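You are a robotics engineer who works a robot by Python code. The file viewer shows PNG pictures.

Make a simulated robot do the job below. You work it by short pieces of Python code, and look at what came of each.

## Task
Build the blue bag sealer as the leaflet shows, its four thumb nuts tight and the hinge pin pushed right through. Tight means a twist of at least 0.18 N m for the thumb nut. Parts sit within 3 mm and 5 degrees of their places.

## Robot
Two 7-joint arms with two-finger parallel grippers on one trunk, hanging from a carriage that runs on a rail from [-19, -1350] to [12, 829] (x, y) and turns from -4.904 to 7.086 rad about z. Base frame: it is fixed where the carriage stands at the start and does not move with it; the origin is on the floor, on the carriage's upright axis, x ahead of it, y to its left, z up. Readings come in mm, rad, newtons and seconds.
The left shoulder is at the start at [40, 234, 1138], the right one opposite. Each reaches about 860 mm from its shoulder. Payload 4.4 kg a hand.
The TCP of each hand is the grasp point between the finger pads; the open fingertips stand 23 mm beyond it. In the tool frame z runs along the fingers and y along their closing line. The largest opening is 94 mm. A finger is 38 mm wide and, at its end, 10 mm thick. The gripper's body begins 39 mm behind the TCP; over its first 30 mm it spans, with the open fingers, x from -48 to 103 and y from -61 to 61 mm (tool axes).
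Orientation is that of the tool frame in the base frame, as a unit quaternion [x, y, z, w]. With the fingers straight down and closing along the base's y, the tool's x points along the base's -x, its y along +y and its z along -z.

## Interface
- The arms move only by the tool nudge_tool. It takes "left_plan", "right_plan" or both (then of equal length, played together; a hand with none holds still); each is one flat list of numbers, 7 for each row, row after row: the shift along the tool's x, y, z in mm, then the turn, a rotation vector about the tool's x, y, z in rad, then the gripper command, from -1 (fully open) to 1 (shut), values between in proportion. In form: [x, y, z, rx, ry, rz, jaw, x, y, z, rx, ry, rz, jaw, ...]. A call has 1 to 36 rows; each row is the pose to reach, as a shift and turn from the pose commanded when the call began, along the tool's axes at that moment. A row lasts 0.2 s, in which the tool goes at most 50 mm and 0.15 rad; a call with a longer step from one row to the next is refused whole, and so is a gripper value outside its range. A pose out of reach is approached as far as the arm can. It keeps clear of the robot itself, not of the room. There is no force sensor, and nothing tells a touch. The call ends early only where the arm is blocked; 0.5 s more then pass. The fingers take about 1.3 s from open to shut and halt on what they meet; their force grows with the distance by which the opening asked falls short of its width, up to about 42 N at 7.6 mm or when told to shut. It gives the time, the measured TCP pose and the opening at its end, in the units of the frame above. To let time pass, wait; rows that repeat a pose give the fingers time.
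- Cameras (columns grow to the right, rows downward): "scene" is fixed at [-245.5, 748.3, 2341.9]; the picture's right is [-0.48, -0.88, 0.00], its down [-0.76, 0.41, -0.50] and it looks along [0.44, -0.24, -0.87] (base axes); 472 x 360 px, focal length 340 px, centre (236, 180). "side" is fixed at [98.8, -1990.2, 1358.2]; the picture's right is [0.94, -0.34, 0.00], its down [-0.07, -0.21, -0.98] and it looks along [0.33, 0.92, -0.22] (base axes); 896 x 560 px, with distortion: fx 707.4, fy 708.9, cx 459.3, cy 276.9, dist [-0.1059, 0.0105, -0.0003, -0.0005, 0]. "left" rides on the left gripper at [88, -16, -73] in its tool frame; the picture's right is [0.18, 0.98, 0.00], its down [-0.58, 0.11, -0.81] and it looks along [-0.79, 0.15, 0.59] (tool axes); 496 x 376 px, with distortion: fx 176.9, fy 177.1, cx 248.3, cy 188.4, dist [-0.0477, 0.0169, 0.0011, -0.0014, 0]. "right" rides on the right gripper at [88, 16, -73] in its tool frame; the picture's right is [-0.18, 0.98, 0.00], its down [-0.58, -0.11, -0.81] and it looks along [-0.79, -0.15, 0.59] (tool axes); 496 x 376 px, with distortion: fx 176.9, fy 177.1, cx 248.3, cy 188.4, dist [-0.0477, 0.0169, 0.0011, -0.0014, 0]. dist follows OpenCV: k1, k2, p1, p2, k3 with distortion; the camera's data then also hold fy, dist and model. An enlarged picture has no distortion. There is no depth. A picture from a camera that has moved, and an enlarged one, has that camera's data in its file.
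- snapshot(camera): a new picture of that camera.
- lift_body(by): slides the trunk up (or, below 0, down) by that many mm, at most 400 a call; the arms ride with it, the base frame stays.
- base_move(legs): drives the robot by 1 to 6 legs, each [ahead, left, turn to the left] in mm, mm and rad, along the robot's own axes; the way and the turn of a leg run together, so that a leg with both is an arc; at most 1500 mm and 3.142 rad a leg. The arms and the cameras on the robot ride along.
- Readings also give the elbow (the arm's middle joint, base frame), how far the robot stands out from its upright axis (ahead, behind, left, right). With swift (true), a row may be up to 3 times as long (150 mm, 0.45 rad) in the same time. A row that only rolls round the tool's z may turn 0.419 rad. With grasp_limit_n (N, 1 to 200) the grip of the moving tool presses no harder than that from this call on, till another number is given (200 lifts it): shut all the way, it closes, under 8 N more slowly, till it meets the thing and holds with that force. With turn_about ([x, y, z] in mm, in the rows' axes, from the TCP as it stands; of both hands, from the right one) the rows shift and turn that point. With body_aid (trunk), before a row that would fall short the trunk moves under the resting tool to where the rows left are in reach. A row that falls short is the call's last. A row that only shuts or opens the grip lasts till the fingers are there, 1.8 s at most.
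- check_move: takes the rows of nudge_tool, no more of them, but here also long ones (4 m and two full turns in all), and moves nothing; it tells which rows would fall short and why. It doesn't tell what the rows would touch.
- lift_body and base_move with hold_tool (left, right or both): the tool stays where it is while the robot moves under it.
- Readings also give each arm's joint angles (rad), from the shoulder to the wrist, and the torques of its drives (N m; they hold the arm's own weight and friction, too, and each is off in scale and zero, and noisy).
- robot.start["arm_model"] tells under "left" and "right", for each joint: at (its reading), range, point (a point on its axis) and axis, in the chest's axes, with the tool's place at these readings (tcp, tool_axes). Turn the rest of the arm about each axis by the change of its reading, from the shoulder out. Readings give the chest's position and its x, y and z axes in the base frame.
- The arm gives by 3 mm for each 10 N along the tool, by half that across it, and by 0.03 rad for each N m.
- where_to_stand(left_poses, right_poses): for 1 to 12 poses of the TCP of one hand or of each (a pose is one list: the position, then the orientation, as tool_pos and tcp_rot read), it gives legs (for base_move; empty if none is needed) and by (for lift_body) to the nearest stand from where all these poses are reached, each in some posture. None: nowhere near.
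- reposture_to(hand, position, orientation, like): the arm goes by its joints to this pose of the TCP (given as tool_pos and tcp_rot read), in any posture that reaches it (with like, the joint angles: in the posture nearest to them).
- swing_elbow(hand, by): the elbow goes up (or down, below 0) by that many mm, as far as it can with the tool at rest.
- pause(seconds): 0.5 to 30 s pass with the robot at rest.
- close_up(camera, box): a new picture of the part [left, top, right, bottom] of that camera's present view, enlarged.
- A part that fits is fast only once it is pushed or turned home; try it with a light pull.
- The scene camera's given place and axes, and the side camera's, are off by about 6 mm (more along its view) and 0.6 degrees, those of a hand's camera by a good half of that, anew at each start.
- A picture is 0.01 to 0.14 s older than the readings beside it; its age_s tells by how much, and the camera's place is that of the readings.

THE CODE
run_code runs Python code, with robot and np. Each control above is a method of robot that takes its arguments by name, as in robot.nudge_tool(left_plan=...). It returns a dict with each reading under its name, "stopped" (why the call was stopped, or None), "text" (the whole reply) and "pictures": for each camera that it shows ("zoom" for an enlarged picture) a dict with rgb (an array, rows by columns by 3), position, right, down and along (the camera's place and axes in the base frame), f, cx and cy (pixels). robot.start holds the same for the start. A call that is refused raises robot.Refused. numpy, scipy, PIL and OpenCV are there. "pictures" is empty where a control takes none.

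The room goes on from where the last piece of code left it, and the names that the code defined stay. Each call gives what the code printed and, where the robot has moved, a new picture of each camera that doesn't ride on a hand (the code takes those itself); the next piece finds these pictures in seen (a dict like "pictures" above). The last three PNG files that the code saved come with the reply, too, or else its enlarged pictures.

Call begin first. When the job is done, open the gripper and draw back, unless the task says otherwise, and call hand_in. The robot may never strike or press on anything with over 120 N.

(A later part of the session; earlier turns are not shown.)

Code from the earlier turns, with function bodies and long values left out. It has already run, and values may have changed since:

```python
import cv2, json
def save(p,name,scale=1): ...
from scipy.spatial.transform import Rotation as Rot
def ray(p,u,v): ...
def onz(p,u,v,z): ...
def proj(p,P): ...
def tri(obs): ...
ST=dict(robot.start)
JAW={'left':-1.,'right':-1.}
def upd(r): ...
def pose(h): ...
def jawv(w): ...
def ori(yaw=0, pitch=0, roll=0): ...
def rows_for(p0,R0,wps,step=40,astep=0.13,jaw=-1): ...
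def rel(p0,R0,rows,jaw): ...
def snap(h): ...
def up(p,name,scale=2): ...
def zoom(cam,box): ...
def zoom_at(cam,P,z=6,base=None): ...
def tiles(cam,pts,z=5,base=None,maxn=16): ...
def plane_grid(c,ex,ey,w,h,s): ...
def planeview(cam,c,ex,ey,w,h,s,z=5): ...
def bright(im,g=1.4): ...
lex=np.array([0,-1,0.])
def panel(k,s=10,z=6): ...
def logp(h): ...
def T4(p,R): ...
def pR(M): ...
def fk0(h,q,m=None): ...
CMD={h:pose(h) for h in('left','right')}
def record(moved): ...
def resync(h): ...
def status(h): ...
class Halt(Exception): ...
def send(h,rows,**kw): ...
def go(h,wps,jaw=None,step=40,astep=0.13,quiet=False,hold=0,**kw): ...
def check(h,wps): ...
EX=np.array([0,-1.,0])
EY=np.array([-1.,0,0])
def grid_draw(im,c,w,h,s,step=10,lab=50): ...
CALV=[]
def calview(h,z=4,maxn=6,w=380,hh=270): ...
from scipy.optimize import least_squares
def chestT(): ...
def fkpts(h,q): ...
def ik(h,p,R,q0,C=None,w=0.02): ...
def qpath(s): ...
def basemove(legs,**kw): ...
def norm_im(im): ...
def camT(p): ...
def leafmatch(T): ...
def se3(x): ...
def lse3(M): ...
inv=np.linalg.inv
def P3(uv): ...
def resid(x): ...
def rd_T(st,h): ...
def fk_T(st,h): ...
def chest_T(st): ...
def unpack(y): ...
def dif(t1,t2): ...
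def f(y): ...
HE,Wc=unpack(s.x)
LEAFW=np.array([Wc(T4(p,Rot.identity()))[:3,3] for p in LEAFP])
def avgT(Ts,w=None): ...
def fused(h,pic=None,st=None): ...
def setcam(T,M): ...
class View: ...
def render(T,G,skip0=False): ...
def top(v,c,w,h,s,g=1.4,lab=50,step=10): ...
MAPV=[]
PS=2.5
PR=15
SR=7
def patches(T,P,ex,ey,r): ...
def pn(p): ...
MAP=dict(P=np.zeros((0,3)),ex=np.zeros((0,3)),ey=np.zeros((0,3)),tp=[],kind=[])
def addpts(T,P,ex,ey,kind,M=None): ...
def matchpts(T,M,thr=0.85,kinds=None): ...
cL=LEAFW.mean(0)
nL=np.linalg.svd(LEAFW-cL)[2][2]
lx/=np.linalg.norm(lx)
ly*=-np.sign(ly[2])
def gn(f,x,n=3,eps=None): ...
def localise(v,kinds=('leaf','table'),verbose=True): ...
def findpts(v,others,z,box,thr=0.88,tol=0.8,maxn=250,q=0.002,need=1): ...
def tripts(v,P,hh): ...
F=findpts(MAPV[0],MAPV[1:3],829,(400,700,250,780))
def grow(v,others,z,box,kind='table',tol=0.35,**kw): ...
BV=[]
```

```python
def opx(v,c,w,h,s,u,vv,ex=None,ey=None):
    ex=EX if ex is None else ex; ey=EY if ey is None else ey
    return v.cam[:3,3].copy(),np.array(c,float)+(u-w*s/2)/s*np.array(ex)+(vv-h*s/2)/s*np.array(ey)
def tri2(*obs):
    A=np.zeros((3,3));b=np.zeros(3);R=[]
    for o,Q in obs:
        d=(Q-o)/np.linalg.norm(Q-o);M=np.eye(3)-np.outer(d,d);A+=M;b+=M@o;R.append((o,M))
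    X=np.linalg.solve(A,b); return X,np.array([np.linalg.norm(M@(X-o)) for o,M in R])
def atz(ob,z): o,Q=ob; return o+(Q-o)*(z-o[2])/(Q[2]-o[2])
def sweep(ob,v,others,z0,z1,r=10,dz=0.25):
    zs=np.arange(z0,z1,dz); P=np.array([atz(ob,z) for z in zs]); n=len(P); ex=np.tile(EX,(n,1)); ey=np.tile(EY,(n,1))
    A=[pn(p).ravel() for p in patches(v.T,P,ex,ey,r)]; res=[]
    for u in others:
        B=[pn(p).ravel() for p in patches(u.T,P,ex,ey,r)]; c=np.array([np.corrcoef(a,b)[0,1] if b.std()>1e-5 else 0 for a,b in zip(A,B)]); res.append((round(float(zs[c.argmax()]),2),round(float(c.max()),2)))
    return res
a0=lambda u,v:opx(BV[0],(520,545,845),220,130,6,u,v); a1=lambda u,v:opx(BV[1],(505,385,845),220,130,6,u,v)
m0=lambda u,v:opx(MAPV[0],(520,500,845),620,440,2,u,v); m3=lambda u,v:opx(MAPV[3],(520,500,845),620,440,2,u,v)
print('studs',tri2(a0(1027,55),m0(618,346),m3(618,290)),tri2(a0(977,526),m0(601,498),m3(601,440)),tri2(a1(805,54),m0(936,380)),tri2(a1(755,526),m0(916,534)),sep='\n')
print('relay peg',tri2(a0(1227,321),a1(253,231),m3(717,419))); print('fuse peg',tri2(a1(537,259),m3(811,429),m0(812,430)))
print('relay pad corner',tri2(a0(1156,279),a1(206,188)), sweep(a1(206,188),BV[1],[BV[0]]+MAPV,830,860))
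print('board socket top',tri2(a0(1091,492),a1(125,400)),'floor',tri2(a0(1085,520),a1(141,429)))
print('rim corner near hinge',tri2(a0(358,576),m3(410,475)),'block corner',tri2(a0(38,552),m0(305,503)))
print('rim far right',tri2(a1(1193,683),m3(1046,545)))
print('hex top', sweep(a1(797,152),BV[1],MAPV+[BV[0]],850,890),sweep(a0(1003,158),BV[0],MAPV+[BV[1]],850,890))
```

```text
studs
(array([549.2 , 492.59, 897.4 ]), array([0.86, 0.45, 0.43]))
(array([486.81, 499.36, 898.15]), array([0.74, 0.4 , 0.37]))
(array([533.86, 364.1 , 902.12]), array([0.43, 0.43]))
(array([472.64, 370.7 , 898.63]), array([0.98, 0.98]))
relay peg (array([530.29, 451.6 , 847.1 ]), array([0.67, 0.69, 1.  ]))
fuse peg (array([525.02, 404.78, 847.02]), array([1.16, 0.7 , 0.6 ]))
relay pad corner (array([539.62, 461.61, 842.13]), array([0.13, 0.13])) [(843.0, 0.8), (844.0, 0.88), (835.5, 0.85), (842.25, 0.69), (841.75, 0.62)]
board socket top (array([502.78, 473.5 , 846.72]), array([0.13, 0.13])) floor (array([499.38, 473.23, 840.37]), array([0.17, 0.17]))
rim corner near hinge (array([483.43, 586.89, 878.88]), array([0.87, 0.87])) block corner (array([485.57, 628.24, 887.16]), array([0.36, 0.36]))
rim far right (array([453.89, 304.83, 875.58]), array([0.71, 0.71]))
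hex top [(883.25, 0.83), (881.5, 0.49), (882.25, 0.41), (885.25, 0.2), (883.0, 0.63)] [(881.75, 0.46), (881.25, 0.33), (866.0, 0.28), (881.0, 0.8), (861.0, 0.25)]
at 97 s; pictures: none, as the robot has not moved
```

```python
def crops(views,pts,size=14,s=11,g=1.8,circ=None):
    rows=[]
    for v in views:
        row=[]
        for P in pts:
            im=bright(render(v.T,plane_grid(P,EX,EY,size,size,s)),g).copy(); n=im.shape[0]; c=size*s/2
            ci=int(c)
            for a,b in[((ci,0),(ci,12)),((ci,n-12),(ci,n)),((0,ci),(12,ci)),((n-12,ci),(n,ci))]: cv2.line(im,a,b,(0,255,0),1)
            cv2.circle(im,(int(c*16),int(c*16)),16,(255,0,0),-1,cv2.LINE_AA,4)
            if circ: cv2.circle(im,(int(c*16),int(c*16)),int(circ*s*16),(0,255,0),1,cv2.LINE_AA,4)
            im[:,-1]=255; im[-1]=255; row.append(im)
        rows.append(np.hstack(row))
    return np.vstack(rows)
KP=np.array([[548.5,492.5,898],[486.5,499.3,898],[533.9,363.5,898],[472,370.3,898],[530.3,451.6,847],[525,404.8,847]])
for p in [(510,520,1010,-75,0,0),(505,360,1010,70,0,0)]:
    go('left',[(p[:3],ori(*p[3:]))],hold=2); v=View('left'); localise(v)
    for k in KP: v.at(k,6)
    BV.append(v)
save(crops(BV,KP,circ=2.5),'a.png')
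```

```text
left t=100 [ 508.8  519.3 1012.4] d [-1.2 -0.7  2.4] ypr [-74.89  -0.07   0.09] w 93.9 q [ 1.5   0.76 -1.37  1.99  1.58 -1.73  0.36] elb [ 509  843 1122] -268.0
loc left n 33 / 33 leaf 20 corr [-0.9  1.  -0.2 -0.7 -2.1  0.4] sd [0.11 0.12 0.12] med 0.07
left t=104 [ 503.7  358.2 1010.7] d [-1.3 -1.8  0.7] ypr [69.96  0.13  0.19] w 93.9 q [ 1.54  0.33 -1.41  1.58  1.54 -1.72  2.92] elb [ 515  683 1124] -274.0
loc left n 35 / 35 leaf 20 corr [-0.7  0.2 -0.6  0.4 -0.  -0.9] sd [0.06 0.08 0.08] med 0.05
at 104 s; pictures: scene, side, a.png
```

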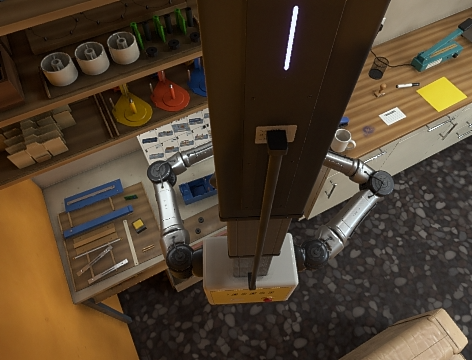

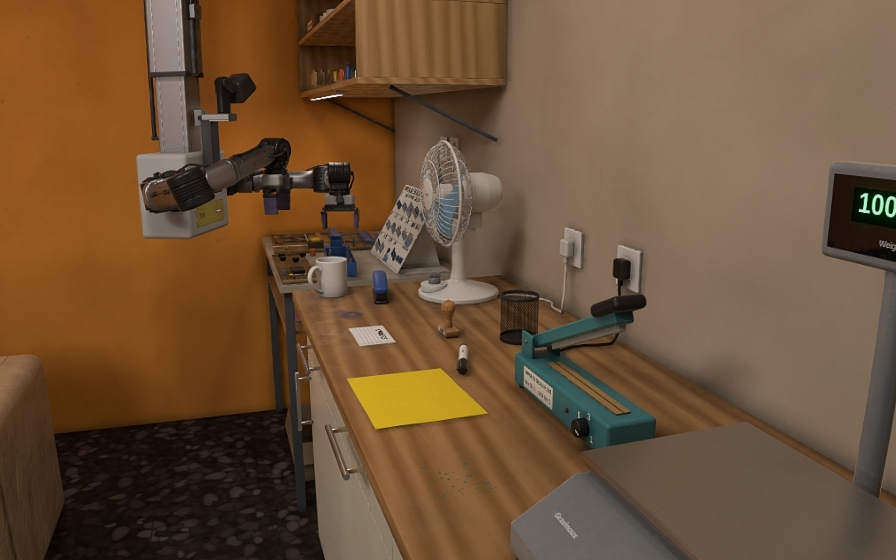

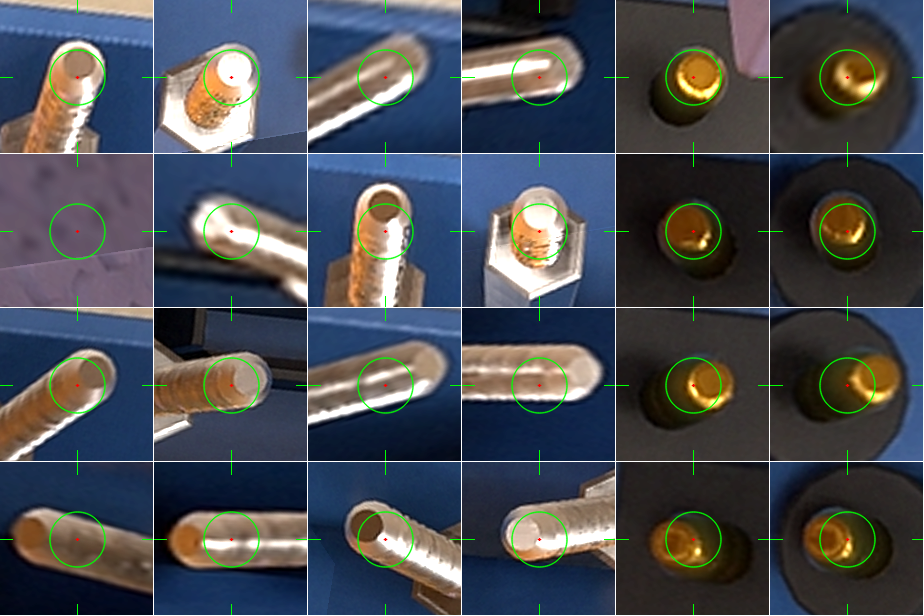

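```python
def cpick(views,pts,picks,size=14,s=11):
    n=int(size*s); obs={}
    for (u,v) in picks:
        i,j=int(v//n),int(u//n); obs.setdefault(j,[]).append(opx(views[i],pts[j],size,size,s,u-j*n,v-i*n))
    out=np.array(pts,float).copy()
    for j in sorted(obs):
        if len(obs[j])>1: X,e=tri2(*obs[j]); out[j]=X; print(j,X,e)
        else: out[j]=obs[j][0][1]; print(j,out[j],'(one view)')
    return out
KP2=cpick(BV,KP,[(79,63),(235,69),(699,71),(384,205),(540,213),(681,221),(839,219),(93,374),(248,381),(426,364),(582,370),(712,379),(877,375),(31,535),(185,539),(367,526),(523,536),(669,540),(822,539)])
st=KP2[:4]; print(np.linalg.norm(st[0]-st[1]),np.linalg.norm(st[0]-st[2]),np.linalg.norm(st[1]-st[3]),np.linalg.norm(st[2]-st[3]))
SO=st.mean(0); du=(st[0]+st[1]-st[2]-st[3]); ang=np.degrees(np.arctan2(du[1],du[0])); print(SO,ang)
SYAW=ang-90; SO[2]=0
def S2W(a,b,z): # a: toward label side(+x), b: toward hinge(+y)
    return SO+Rot.from_euler('z',SYAW,degrees=True).apply([a,b,z])
def W2S(P): return Rot.from_euler('z',-SYAW,degrees=True).apply(np.array(P)-SO)
print(W2S(KP2))
def stop(v,c,w,h,s,g=1.8,lab=20,step=5):
    R=Rot.from_euler('z',SYAW,degrees=True); im=render(v.T,plane_grid(S2W(*c),R.apply(EX),R.apply(EY),w,h,s)); return grid_draw(bright(im,g),c,w,h,s,step,lab)
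save(np.vstack([stop(v,(0,30,840),360,110,4) for v in(BV[0],BV[1],BV[2],BV[3])]),'a.png')
```

```text
0 [548.05 492.88 901.23] [0.13 0.12 0.24]
1 [486.6  499.42 901.23] [0.07 0.07 0.07]
2 [534.64 363.72 901.05] [0.19 0.14 0.32]
3 [473.01 370.2  901.07] [0.14 0.35 0.48]
4 [530.   451.76 849.84] [0.12 0.2  0.17 0.3 ]
5 [524.81 405.08 850.61] [0.07 0.3  0.36]
61.8010274331807 129.85461095195814 129.93428794764063 61.96298434901954
[510.58 431.55 901.14] 84.03378040773417
[[ 30.9   64.89 901.23]
 [-30.9   65.01 901.23]
 [ 30.98 -64.97 901.05]
 [-30.98 -64.93 901.07]
 [ 17.22  22.12 849.84]
 [ 16.9  -24.85 850.61]]
at 104 s; pictures: a.png
```

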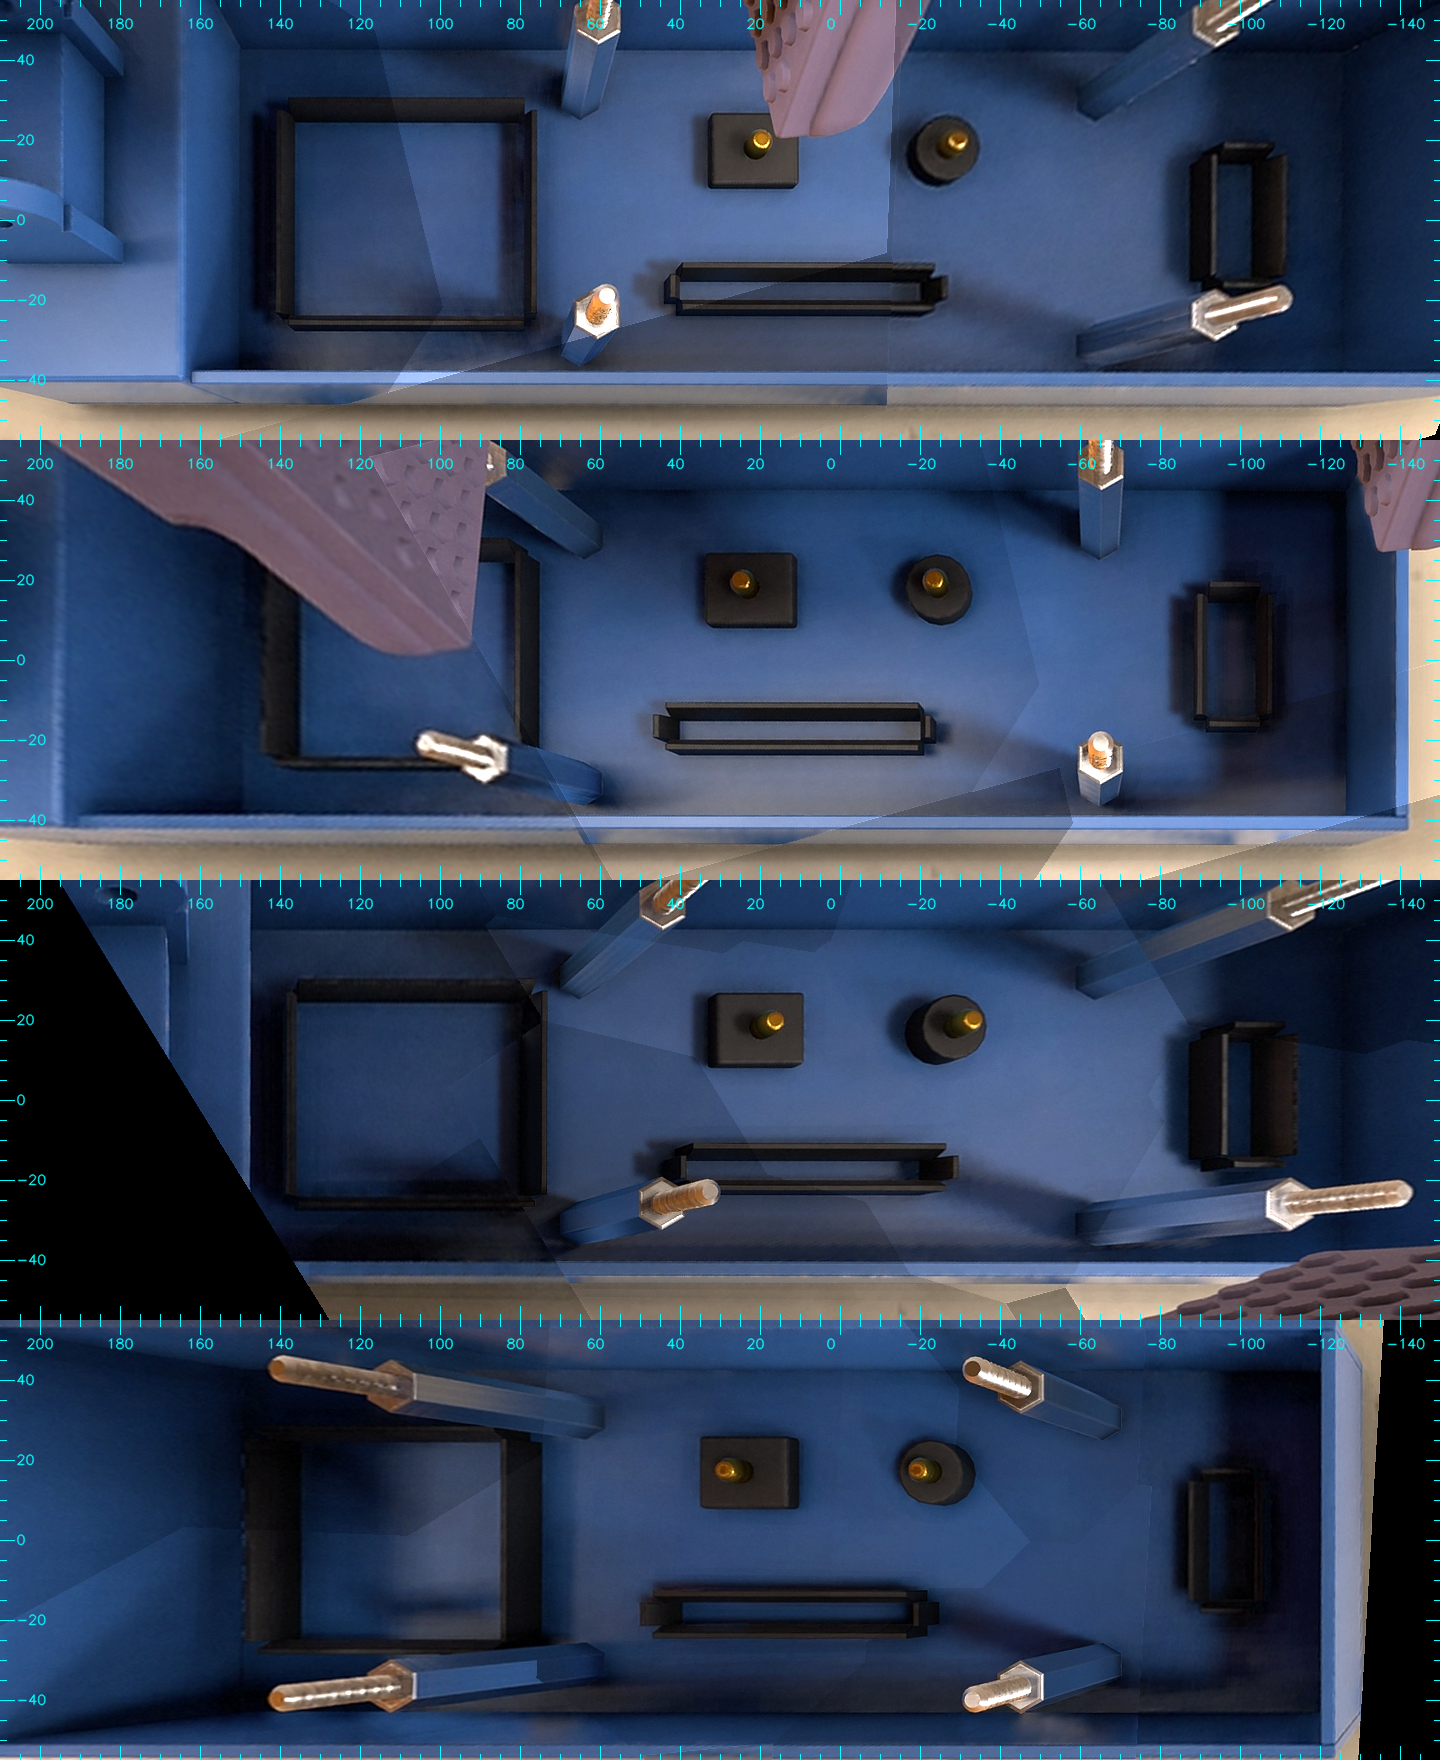

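```python
def look(h,p,yaw=0,pitch=0,roll=0,loc=True,via=(),**kw):
    go(h,list(via)+[(p,ori(yaw,pitch,roll))],hold=2,**kw); v=View(h)
    if loc: localise(v)
    return v
SV=[]
for p in [(350,400,960,10,-15),(345,370,960,-50,-5)]:
    v=look('left',p[:3],*p[3:],via=[((420,400,1010),ori(20,0))] if not SV else []); v.more(plane_grid((345,365,845),EX,EY,130,110,0.1).reshape(-1,3),5,6); SV.append(v)
c=(345,365,845)
save(np.hstack([top(v,c,130,120,6,2,20,5) for v in SV]),'a.png')
```

```text
left t=107 [349.3 398.3 960.2] d [-0.7 -1.7  0.2] ypr [  9.91 -14.79  -0.33] w 93.9 q [ 1.35  0.38 -1.37  2.02  1.63 -1.59  2.24] elb [ 511  706 1060] -268.0
loc left n 0 / 0
left t=109 [345.8 369.2 961.2] d [ 0.8 -0.8  1.2] ypr [-49.85  -4.67  -0.02] w 93.9 q [ 1.42  0.23 -1.45  1.94  1.54 -1.73  1.28] elb [ 501  649 1082] -268.0
loc left n 0 / 0
at 109 s; pictures: scene, side, a.png
```

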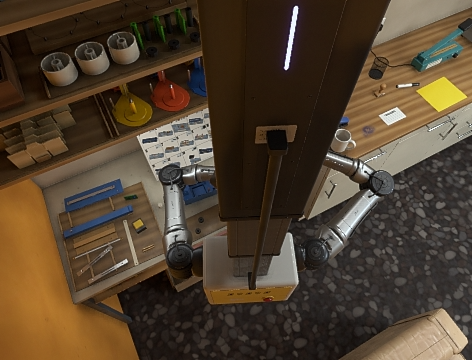

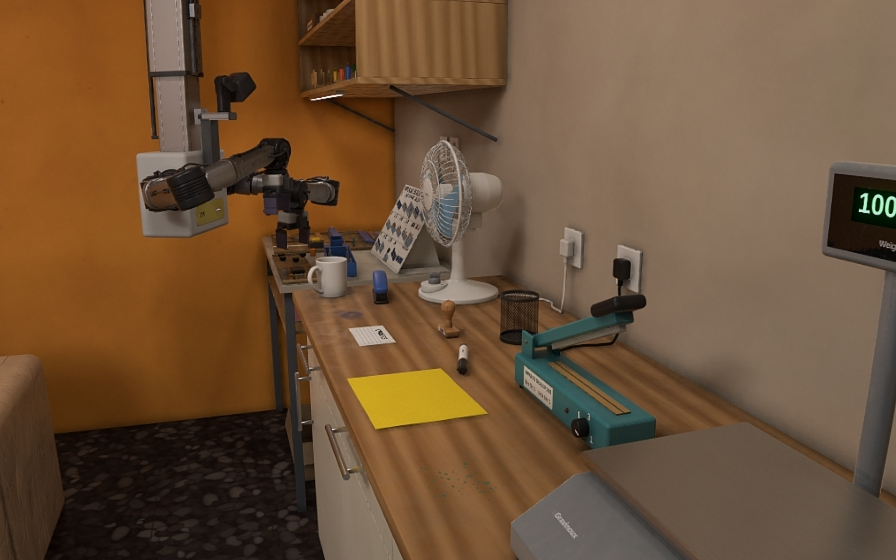

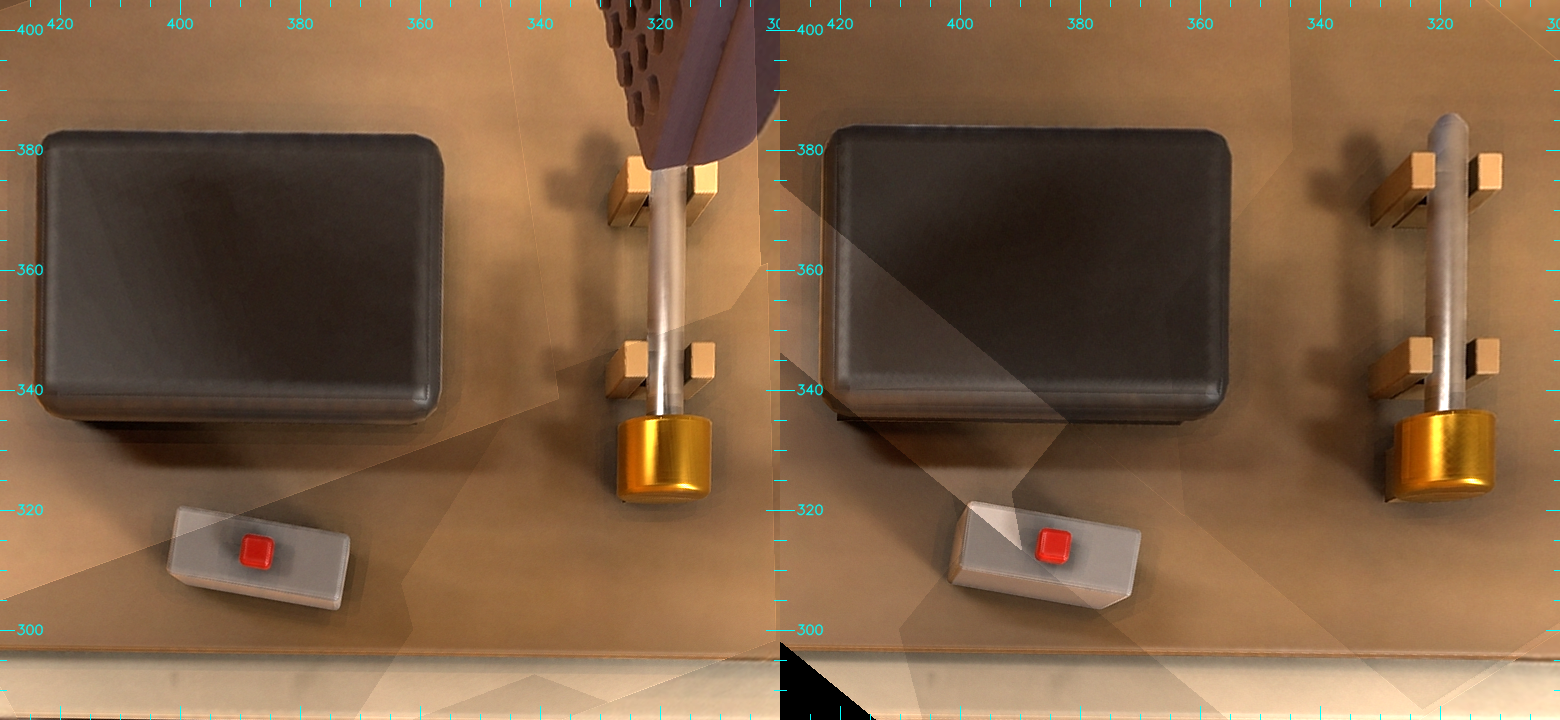

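```python
def grip(h,w=None,limit=None,hold=0,jaw=None):
    JAW[h]=jaw if jaw is not None else (1. if w is None else jawv(w)); kw={} if limit is None else dict(grasp_limit_n=limit)
    send(h,[CMD[h]]*(1+hold),**kw); print(h,'width',ST[h+'_width'])
def toolview(v,c,w,h,s,g=1.8,ex=(0,-1,0),ey=(1,0,0),tool=None):
    M=v.tool if tool is None else tool; im=bright(render(v.T,plane_grid((M@np.r_[c,1])[:3],M[:3,:3]@np.array(ex,float),M[:3,:3]@np.array(ey,float),w,h,s)),g).copy(); H,W=im.shape[:2]
    for k in range(-30,31):
        u=int(round(w*s/2+k*5*s)); vv=int(round(h*s/2+k*5*s)); L=20 if k==0 else (12 if k%2==0 else 6)
        for a,b in[((u,0),(u,L)),((u,H),(u,H-L)),((0,vv),(L,vv)),((W,vv),(W-L,vv))]: cv2.line(im,a,b,(0,255,255),1)
    cv2.drawMarker(im,(int(w*s/2),int(h*s/2)),(0,255,0),0,8,1); return im
def tw(v,P): return (v.tool@np.r_[P,1])[:3]
go('left',[((400,440,1000),ori(0,0))]); grip('left',20)
go('right',[((300,230,1050),ori(40,20)),((300,270,1010),ori(60,35))])
vl=View('left',False); vl.more([tw(vl,[x,y,23]) for x in(-20,20) for y in(-25,25)],5,2)
vr=View('right',False); vr.more([tw(vl,[x,y,z]) for x in(-25,25) for y in(-35,35) for z in(-50,30)],4,2)
up(vr.T[0],'a.png',1.5)
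save(np.hstack([toolview(vl,(0,0,23),80,80,8,2.5),toolview(vr,(0,-10,-10),80,80,8,2.5,ex=(-1,0,0),ey=(0,0,1),tool=vl.tool)]),'b.png')
```

```text
left t=111 [ 400.2  440.5 1001.1] d [0.2 0.5 1.1] ypr [ 0.23  0.11 -0.34] w 93.9 q [ 1.49  0.49 -1.38  2.09  1.58 -1.74  2.05] elb [ 519  740 1105] -268.0
left width 19.5
right t=116 [ 299.7  269.7 1010.7] d [-0.3 -0.3  0.7] ypr [60.15 35.15  0.09] w 93.8 q [ 1.27  0.98 -1.21  2.31  1.65 -1.17 -0.21] elb [  21  -30 1079] -268.0
at 116 s; pictures: scene, side, a.png, b.png
```

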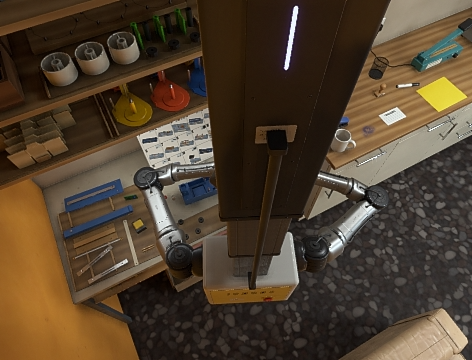

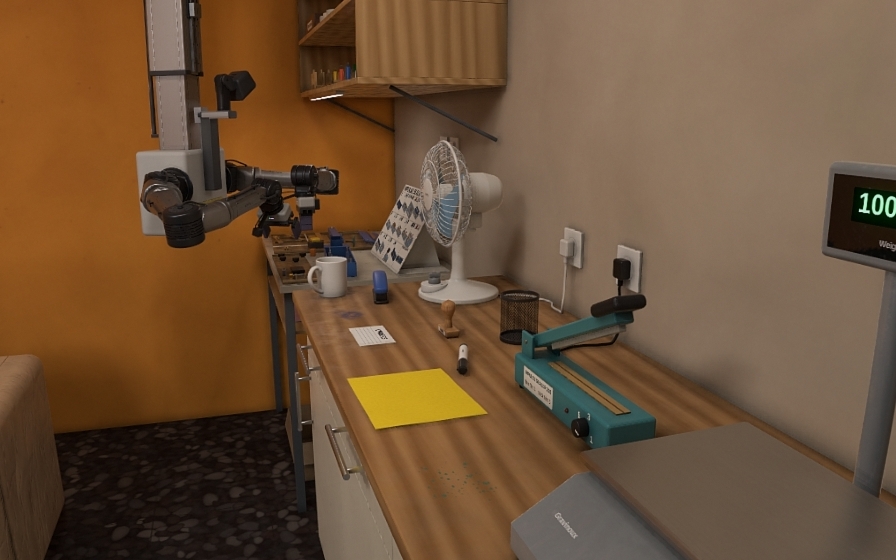

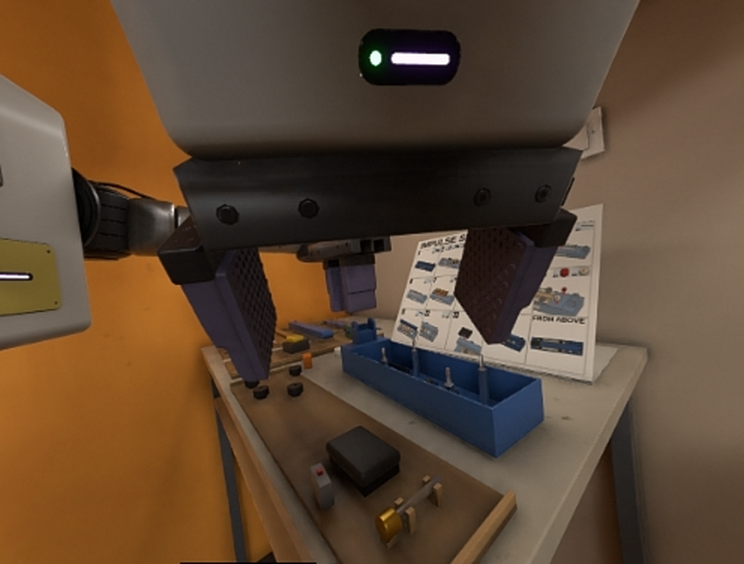

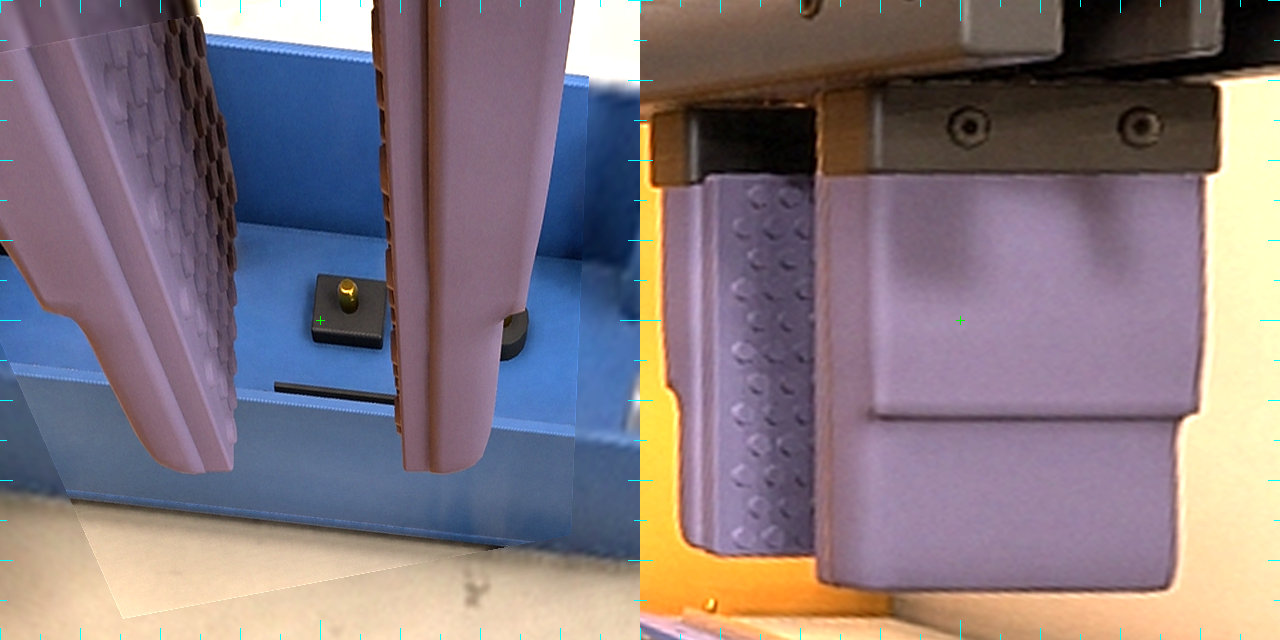

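```python
vr.add([zoom('right',[0,0,256,194]),zoom('right',[240,0,496,194])]); localise(vr)
def draw(p,segs,col=(0,255,0),g=1.8,sc=2,im=None,flip=True):
    im=cv2.resize(bright(p['rgb'],g),None,fx=sc,fy=sc,interpolation=cv2.INTER_CUBIC) if im is None else im
    for s in segs:
        uv=((proj(p,s)+0.5)*sc-0.5)*16
        if np.abs(uv).max()<1e6: cv2.polylines(im,[uv.astype(np.int32)],False,col,1,cv2.LINE_AA,4)
    return im
def boxsegs(c,yaw,dx,dy,z0,z1):
    R=Rot.from_euler('z',yaw,degrees=True); q=np.array([[1,1],[1,-1],[-1,-1],[-1,1],[1,1]])*[dx/2,dy/2]
    b=R.apply(np.c_[q,np.full(5,z0)])+[c[0],c[1],0]; t=b+[0,0,z1-z0]
    return [b,t]+[np.array([b[i],t[i]]) for i in range(4)]
def circsegs(c,r,zs):
    a=np.linspace(0,2*np.pi,41); return [np.c_[c[0]+r*np.cos(a),c[1]+r*np.sin(a),np.full(41,z)] for z in zs]
def lookat(v,P,w,h,s,segs=(),g=1.8,col=(0,255,0)):
    # virtual upright camera aimed at P, s px/mm at P
    P=np.array(P,float); o=v.cam[:3,3]; d=P-o; L=np.linalg.norm(d); d/=L; ex=np.cross(d,[0,0,1.]); ex/=np.linalg.norm(ex); ey=np.cross(d,ex)
    im=bright(render(v.T,plane_grid(P,ex,ey,w,h,s)),g).copy()
    p=dict(position=o.copy(),right=ex,down=ey,along=d,f=L*s,cx=w*s/2,cy=h*s/2,rgb=im); v.last=p
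    return draw(p,segs,col,1,1,im)
def lpx(p,u,vv): o,d=ray(p,u,vv); return o,o+d*100
vr.more([[312,385,843],[360,390,845],[330,320,845],[380,320,845],[340,420,850]],6,6)
c=(345,365,845); s0=lambda u,v:opx(SV[0],c,130,120,6,u,v); s1=lambda u,v:opx(SV[1],c,130,120,6,u-780,v)
print(tri2(s0(179,506),s1(968,502)),tri2(s0(349,535),s1(1141,530)),tri2(s0(257,551),s1(1054,545)))
im=lookat(vr,(345,365,845),150,110,8,boxsegs((312.3,386),-9.7,10,28,833,853)); PV=vr.last; save(im,'a.png')
```

```text
loc right n 22 / 26 leaf 23 corr [-0.1  0.7  0.1 -0.8  0.4 -0.8] sd [0.16 0.16 0.19] med 0.1
(array([319.87, 399.37, 851.37]), array([0.2, 0.2])) (array([315.01, 371.93, 853.04]), array([0.25, 0.25])) (array([312.07, 386.45, 856.34]), array([0.27, 0.27]))
at 116 s; pictures: a.png
```

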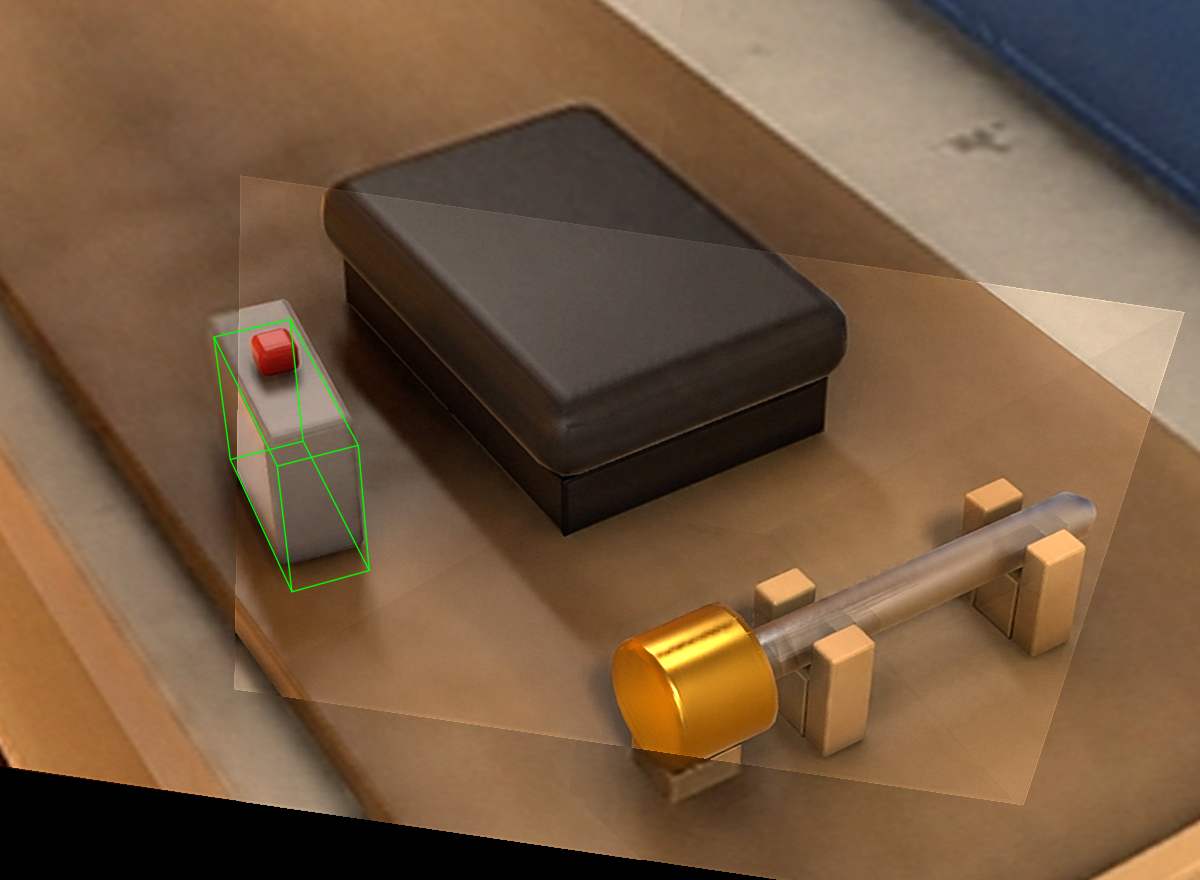

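```python
r_=lambda u,v:lpx(PV,u,v)
for n,o in dict(sw_top1=(s0(349,535),s1(1141,530),r_(351,421)),sw_top2=(s0(179,506),s1(968,502),r_(287,300)),btn=(s0(257,551),s1(1054,545),r_(272,338)),sw_bot=(s0(339,609),s1(1100,609),r_(283,563)),hb=(s1(1181,423),r_(565,535)),hb2=(s1(837,419),r_(346,301)),post=(s0(703,355),s1(1487,351),r_(845,640)),post2=(s0(705,175),s1(1490,168),r_(1056,545)),tip=(s1(1450,114),r_(1093,505))).items(): print(n,*tri2(*o))
print('handle top',lpx(PV,565,400), [atz(r_(568,402),z) for z in(853,855,857)],atz(r_(565,474),843))
```

```text
sw_top1 [314.63 372.33 855.9 ] [0.48 0.41 0.14]
sw_top2 [319.33 399.34 855.47] [0.61 0.54 0.39]
btn [311.64 386.7  860.3 ] [0.64 0.54 0.28]
sw_bot [304.43 374.13 836.77] [0.71 0.63 0.4 ]
hb [336.89 360.55 836.31] [0.07 0.07]
hb2 [337.56 420.47 836.21] [0.03 0.03]
post [344.43 315.03 850.94] [0.52 0.45 0.16]
post2 [373.98 314.51 850.82] [0.66 0.47 0.39]
tip [384.83 319.75 848.1 ] [0.44 0.44]
handle top (array([ 227.92,  182.52, 1018.46]), array([269.35, 250.02, 957.41])) [array([340.32, 364.93, 853.  ]), array([338.96, 362.72, 855.  ]), array([337.6 , 360.52, 857.  ])] [339.05 363.77 843.  ]
at 116 s; pictures: none, as the robot has not moved
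```

```python
def cmdT(h): return T4(*CMD[h])
OFF={h:np.zeros(6) for h in CMD}
def aim(h,Tt):
    o=OFF[h]; return (Tt[:3,3]+o[:3],Rot.from_rotvec(o[3:])*Rot.from_matrix(Tt[:3,:3]))
def err(Tt,Tm): return np.r_[Tt[:3,3]-Tm[:3,3],Rot.from_matrix(Tt[:3,:3]@Tm[:3,:3].T).as_rotvec()]
def setoff(h,Tm,gain=1.): OFF[h]+=gain*(err(cmdT(h),Tm)-OFF[h])
def servo(h,Tt,tol=0.25,n=3,step=40,rtol=0.003,via=()):
    for i in range(n):
        go(h,(list(via) if i==0 else [])+[aim(h,Tt)+(step,)],hold=1,quiet=True); v=localise(View(h),verbose=False); e=err(Tt,v.tool)
        print('servo',h,'n',v.nm,'err',e[:3],(e[3:]*1e3).round(1),'w',ST[h+'_width'])
        good=v.nm>=4; setoff(h,v.tool,1 if good or i==0 else 0.6)
        if np.abs(e[:3]).max()<(tol if good else 0.6) and np.abs(e[3:]).max()<rtol: break
    return v
def TT(p,yaw=0,pitch=0,roll=0): return T4(np.array(p,float),ori(yaw,pitch,roll))
def tip(P,yaw,x=0,y=0):
    # TCP pose with fingertip plane at P's height and P at tool (x,y)
    R=ori(yaw); return T4(np.array(P,float)-R.apply([x,y,23]),R)
def up_(Tt,dz): M=Tt.copy(); M[2,3]+=dz; return M
go('right',[((270,200,1060),ori(40,20))])
grip('left',37)
Tp=tip((312,386.5,846),-9.7,x=-5)
v=servo('left',up_(Tp,22),via=[((330,400,960),ori(-9.7))]); v.at((312,386.5,856),4)
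save(np.hstack([toolview(v,(0,0,856*-1+v.tool[2,3]),80,80,7),lookat(v,(318,386,856),80,80,7,boxsegs((312,386.5),-9.7,10,28,836,856))]),'a.png')
```

```text
right t=117 [ 268.8  199.3 1060.8] d [-1.2 -0.7  0.8] ypr [40.02 20.01  0.07] w 93.8 q [ 1.45  1.09 -1.17  2.32  1.7  -1.47  0.1 ] elb [ -13  -37 1125] -277.0
left width 37.0
servo left n 0 err [-0.7   3.15  0.03] [ 0.8  4.7 -0.3] w 37.0
servo left n 0 err [-0.2  -0.47 -0.31] [-1.7 -4.  -0.6] w 37.0
servo left n 0 err [-0.38 -0.59 -0.35] [-2.1 -4.4 -0.5] w 37.0
at 121 s; pictures: scene, side, a.png
```

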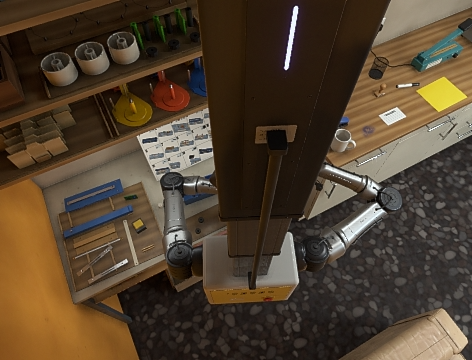

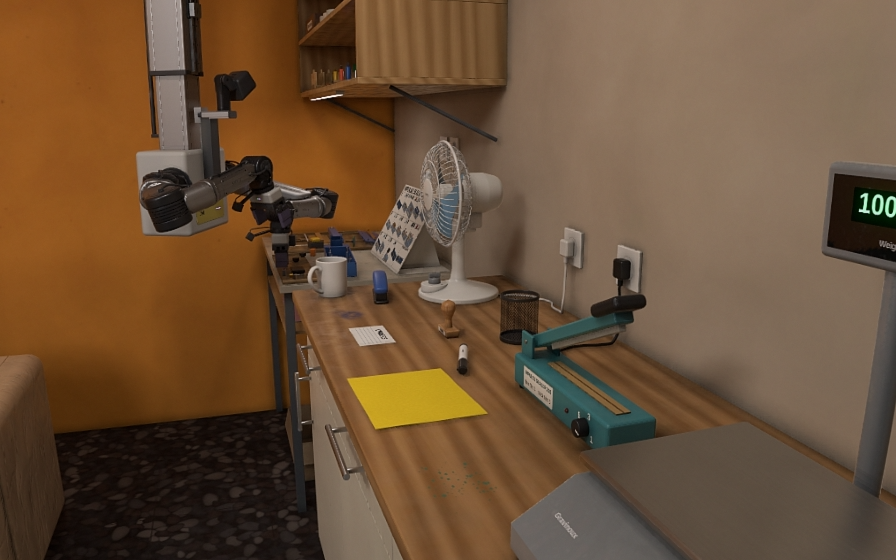

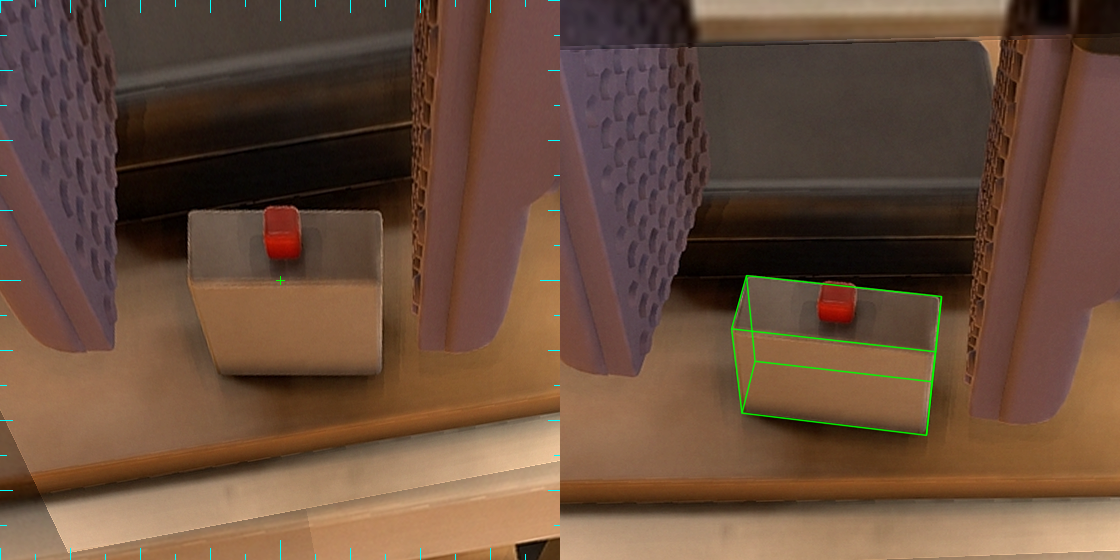

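```python
Tp=Tp@se3([0,-0.8,0,0,0,0])
go('left',[aim('left',Tp)+(8,)],hold=1); grip('left',None,limit=25,hold=1)
v0=View('left',False); v0.at((312,386.5,850),4); print(v0.tool[:3,3])
go('left',[aim('left',up_(Tp,30))+(10,),aim('left',up_(Tp,110))],hold=1)
v1=View('left',False); v1.at(tw(v1,(-5,0,19)),4)
save(np.hstack([toolview(v,(0,0,13),60,60,9) for v in(v0,v1)]),'a.png')
```

```text
left t=122 [306.1 387.2 870.2] d [ 0.2  -1.87  1.56] ypr [-9.76  0.35 -0.08] w 37.0 q [ 1.27  0.24 -1.61  2.06  1.26 -1.61  2.09] elb [ 487  658 1029] -277.0
left width 26.8
[306.29 386.51 870.62]
left t=124 [303.5 386.6 980.2] d [-2.4  -2.47  1.56] ypr [-9.76  0.35 -0.08] w 26.8 q [ 1.42  0.22 -1.44  2.11  1.5  -1.74  2.15] elb [ 504  642 1090] -277.0
at 125 s; pictures: scene, side, a.png
```

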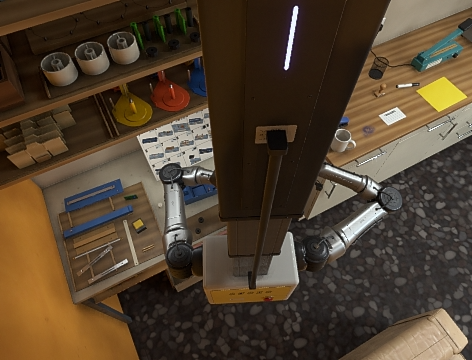

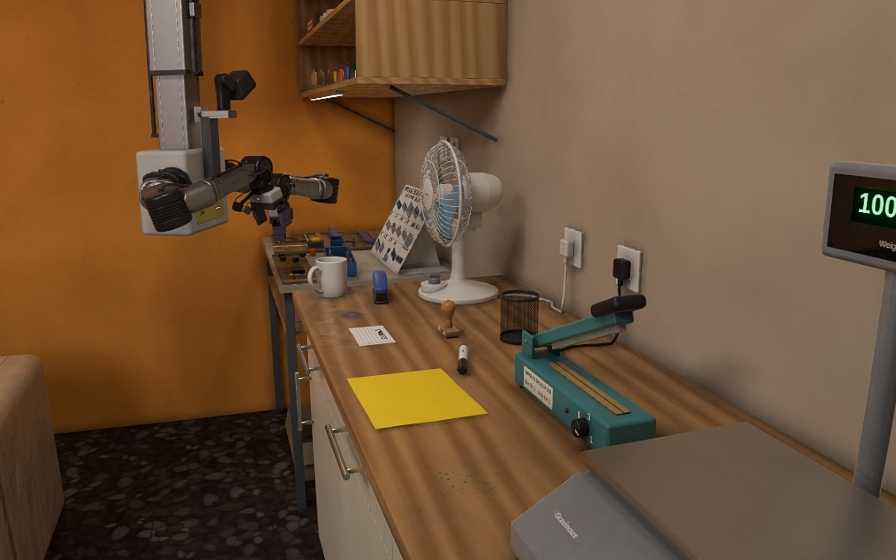

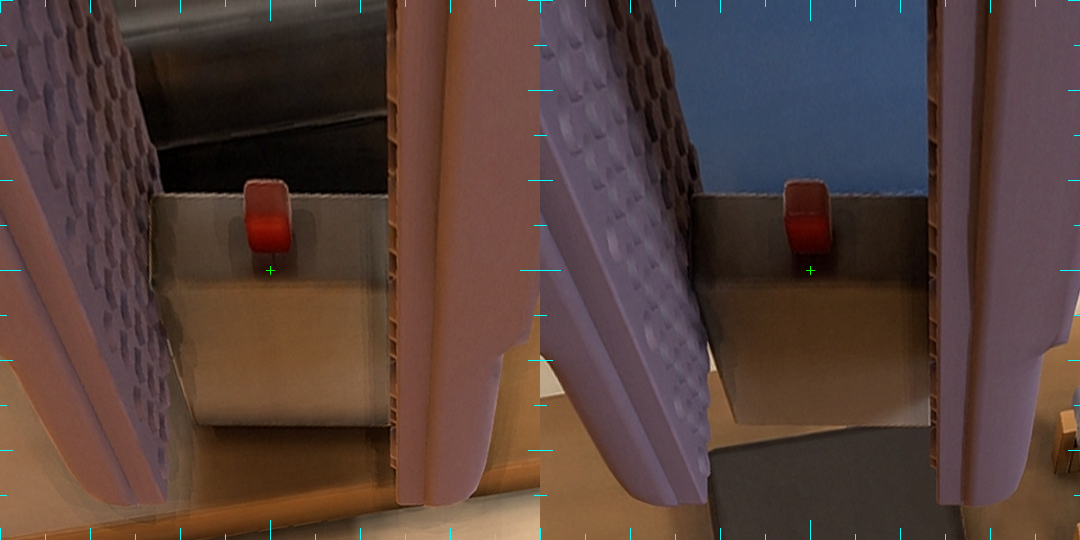

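```python
def place_T(Pw,yaw,Ptool):
    R=ori(yaw); return T4(np.array(Pw,float)-R.apply(Ptool),R)
def servo(h,Tt,tol=0.25,n=3,step=40,rtol=0.006,via=(),pt=(0,0,25),kinds=('leaf','table','base')):
    for i in range(n):
        go(h,(list(via) if i==0 else [])+[aim(h,Tt)+(step,)],hold=1,quiet=True); v=localise(View(h),kinds,verbose=False); e=err(Tt,v.tool); ep=((Tt-v.tool)@np.r_[pt,1])[:3]
        print('servo',h,'n',v.nm,'err',ep,(e[3:]*1e3).round(1),'w',ST[h+'_width'])
        good=v.nm>=4
        if np.abs(ep).max()<(tol if good else 0.6) and np.abs(e[3:]).max()<rtol: break
        g=1 if good or i==0 else 0.6; dr=e[3:]*0.5*(np.abs(e[3:])>0.002); OFF[h][3:]+=dr; OFF[h][:3]+=g*ep-np.cross(dr,Tt[:3,:3]@np.array(pt))
    return v
PT=(-5.4,0.25,34.6); Tq=place_T(S2W(0,-98,840),SYAW-90,PT)
v=servo('left',up_(Tq,22),via=[((400,380,1000),ori(-50)),aim('left',up_(Tq,110)),aim('left',up_(Tq,50))+(20,)],step=10,pt=PT); v.at(S2W(0,-98,848),4)
sock=boxsegs(S2W(0,-98,0),SYAW,29,11,840,840)[:1]
save(np.hstack([lookat(v,S2W(0,-98,852),70,70,8,sock+boxsegs(tw(v,PT),SYAW,28,10,tw(v,PT)[2],tw(v,PT)[2]+20),3),crops([BV[1]],[S2W(0,-98,847)],70,8,3)]),'a.png')
```

```text
servo left n 5 err [ 0.65  0.48 -0.69] [ 4.5  7.  -3.9] w 26.8
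servo left n 5 err [ 0.96 -0.09  0.52] [ 0.6 -0.7 -3.5] w 26.8
servo left n 5 err [-0.55 -0.83 -0.36] [ 0.7 -1.2  5.9] w 26.8
at 130 s; pictures: scene, side, a.png
```

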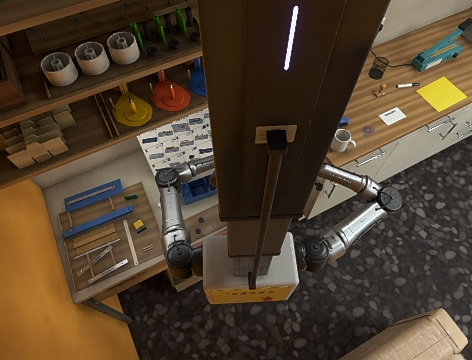

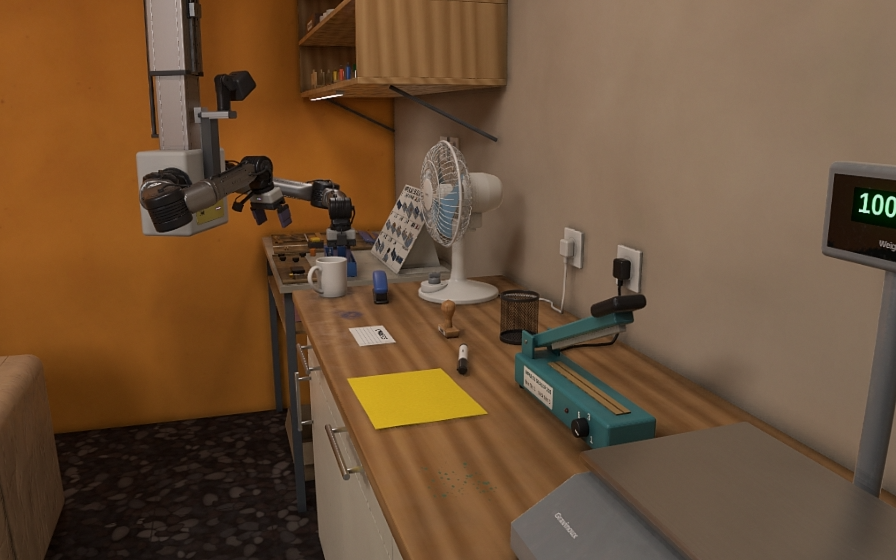

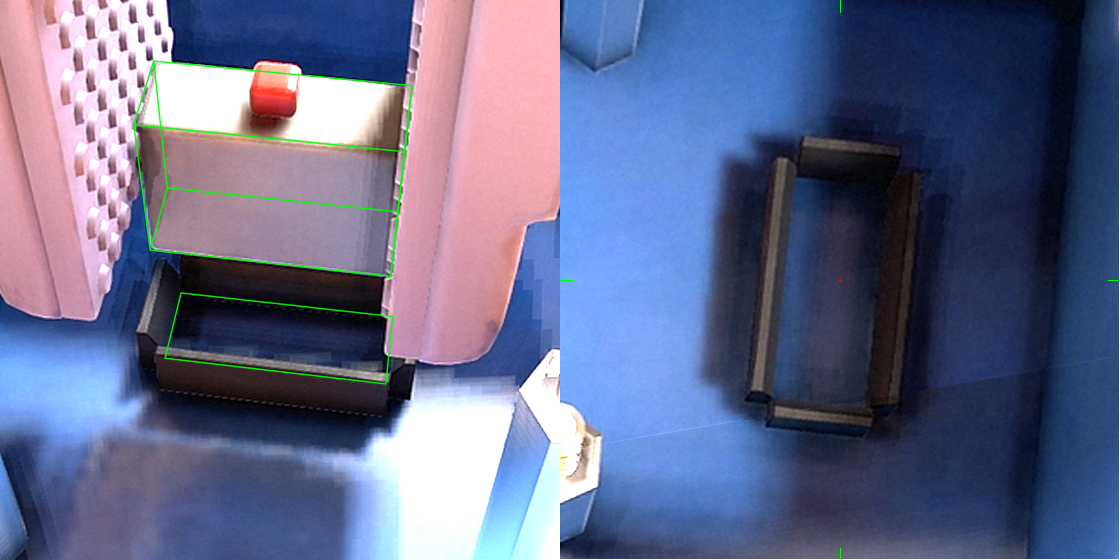

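```python
def step_to(h,Tt,step=4,vis=True,pt=(0,0,25),tag=''):
    go(h,[aim(h,Tt)+(step,)],hold=1,quiet=True)
    v=View(h,vis)
    if vis: localise(v,('leaf','table','base'),False)
    ep=((v.tool-Tt)@np.r_[pt,1])[:3]; print(tag,'z aim %.1f'%tw_(Tt,pt)[2],'off',Rot.from_euler('z',-SYAW,degrees=True).apply(ep),(err(v.tool,Tt)[3:]*1e3).round(1),'n',getattr(v,'nm',0),'w',ST[h+'_width'],'tq',np.array(ST[h+'_joint torques']).round(1)); return v
def tw_(M,P): return (M@np.r_[P,1])[:3]
for dz in(10,4,0,-2):
    v=step_to('left',up_(Tq,dz),pt=PT)
v.at(S2W(0,-98,848),4)
save(lookat(v,S2W(0,-98,850),70,60,8,boxsegs(S2W(0,-98,0),SYAW,28,10,840,860),2.2),'a.png')
```

```text
z aim 850.0 off [ 0.14  0.11 -0.25] [-1.2  0.1 -5.9] n 4 w 26.8 tq [21.5 -1.3  7.8  1.  -0.   0.   0.1]
 z aim 844.0 off [ 0.12 -0.19 -0.8 ] [-0.2  0.5 -4.8] n 4 w 26.8 tq [21.7 -1.4  7.8  1.   0.  -0.   0.1]
 z aim 840.0 off [ 0.09 -0.06 -0.11] [-1.5  1.2 -5.5] n 4 w 26.8 tq [22.  -1.4  8.   1.  -0.  -0.   0.1]
 z aim 838.0 off [ 0.01 -0.2   0.62] [-0.9  0.5 -5.5] n 4 w 26.8 tq [21.4 -1.4  7.7  0.8 -0.   0.   0.1]
at 133 s; pictures: scene, side, a.png
```

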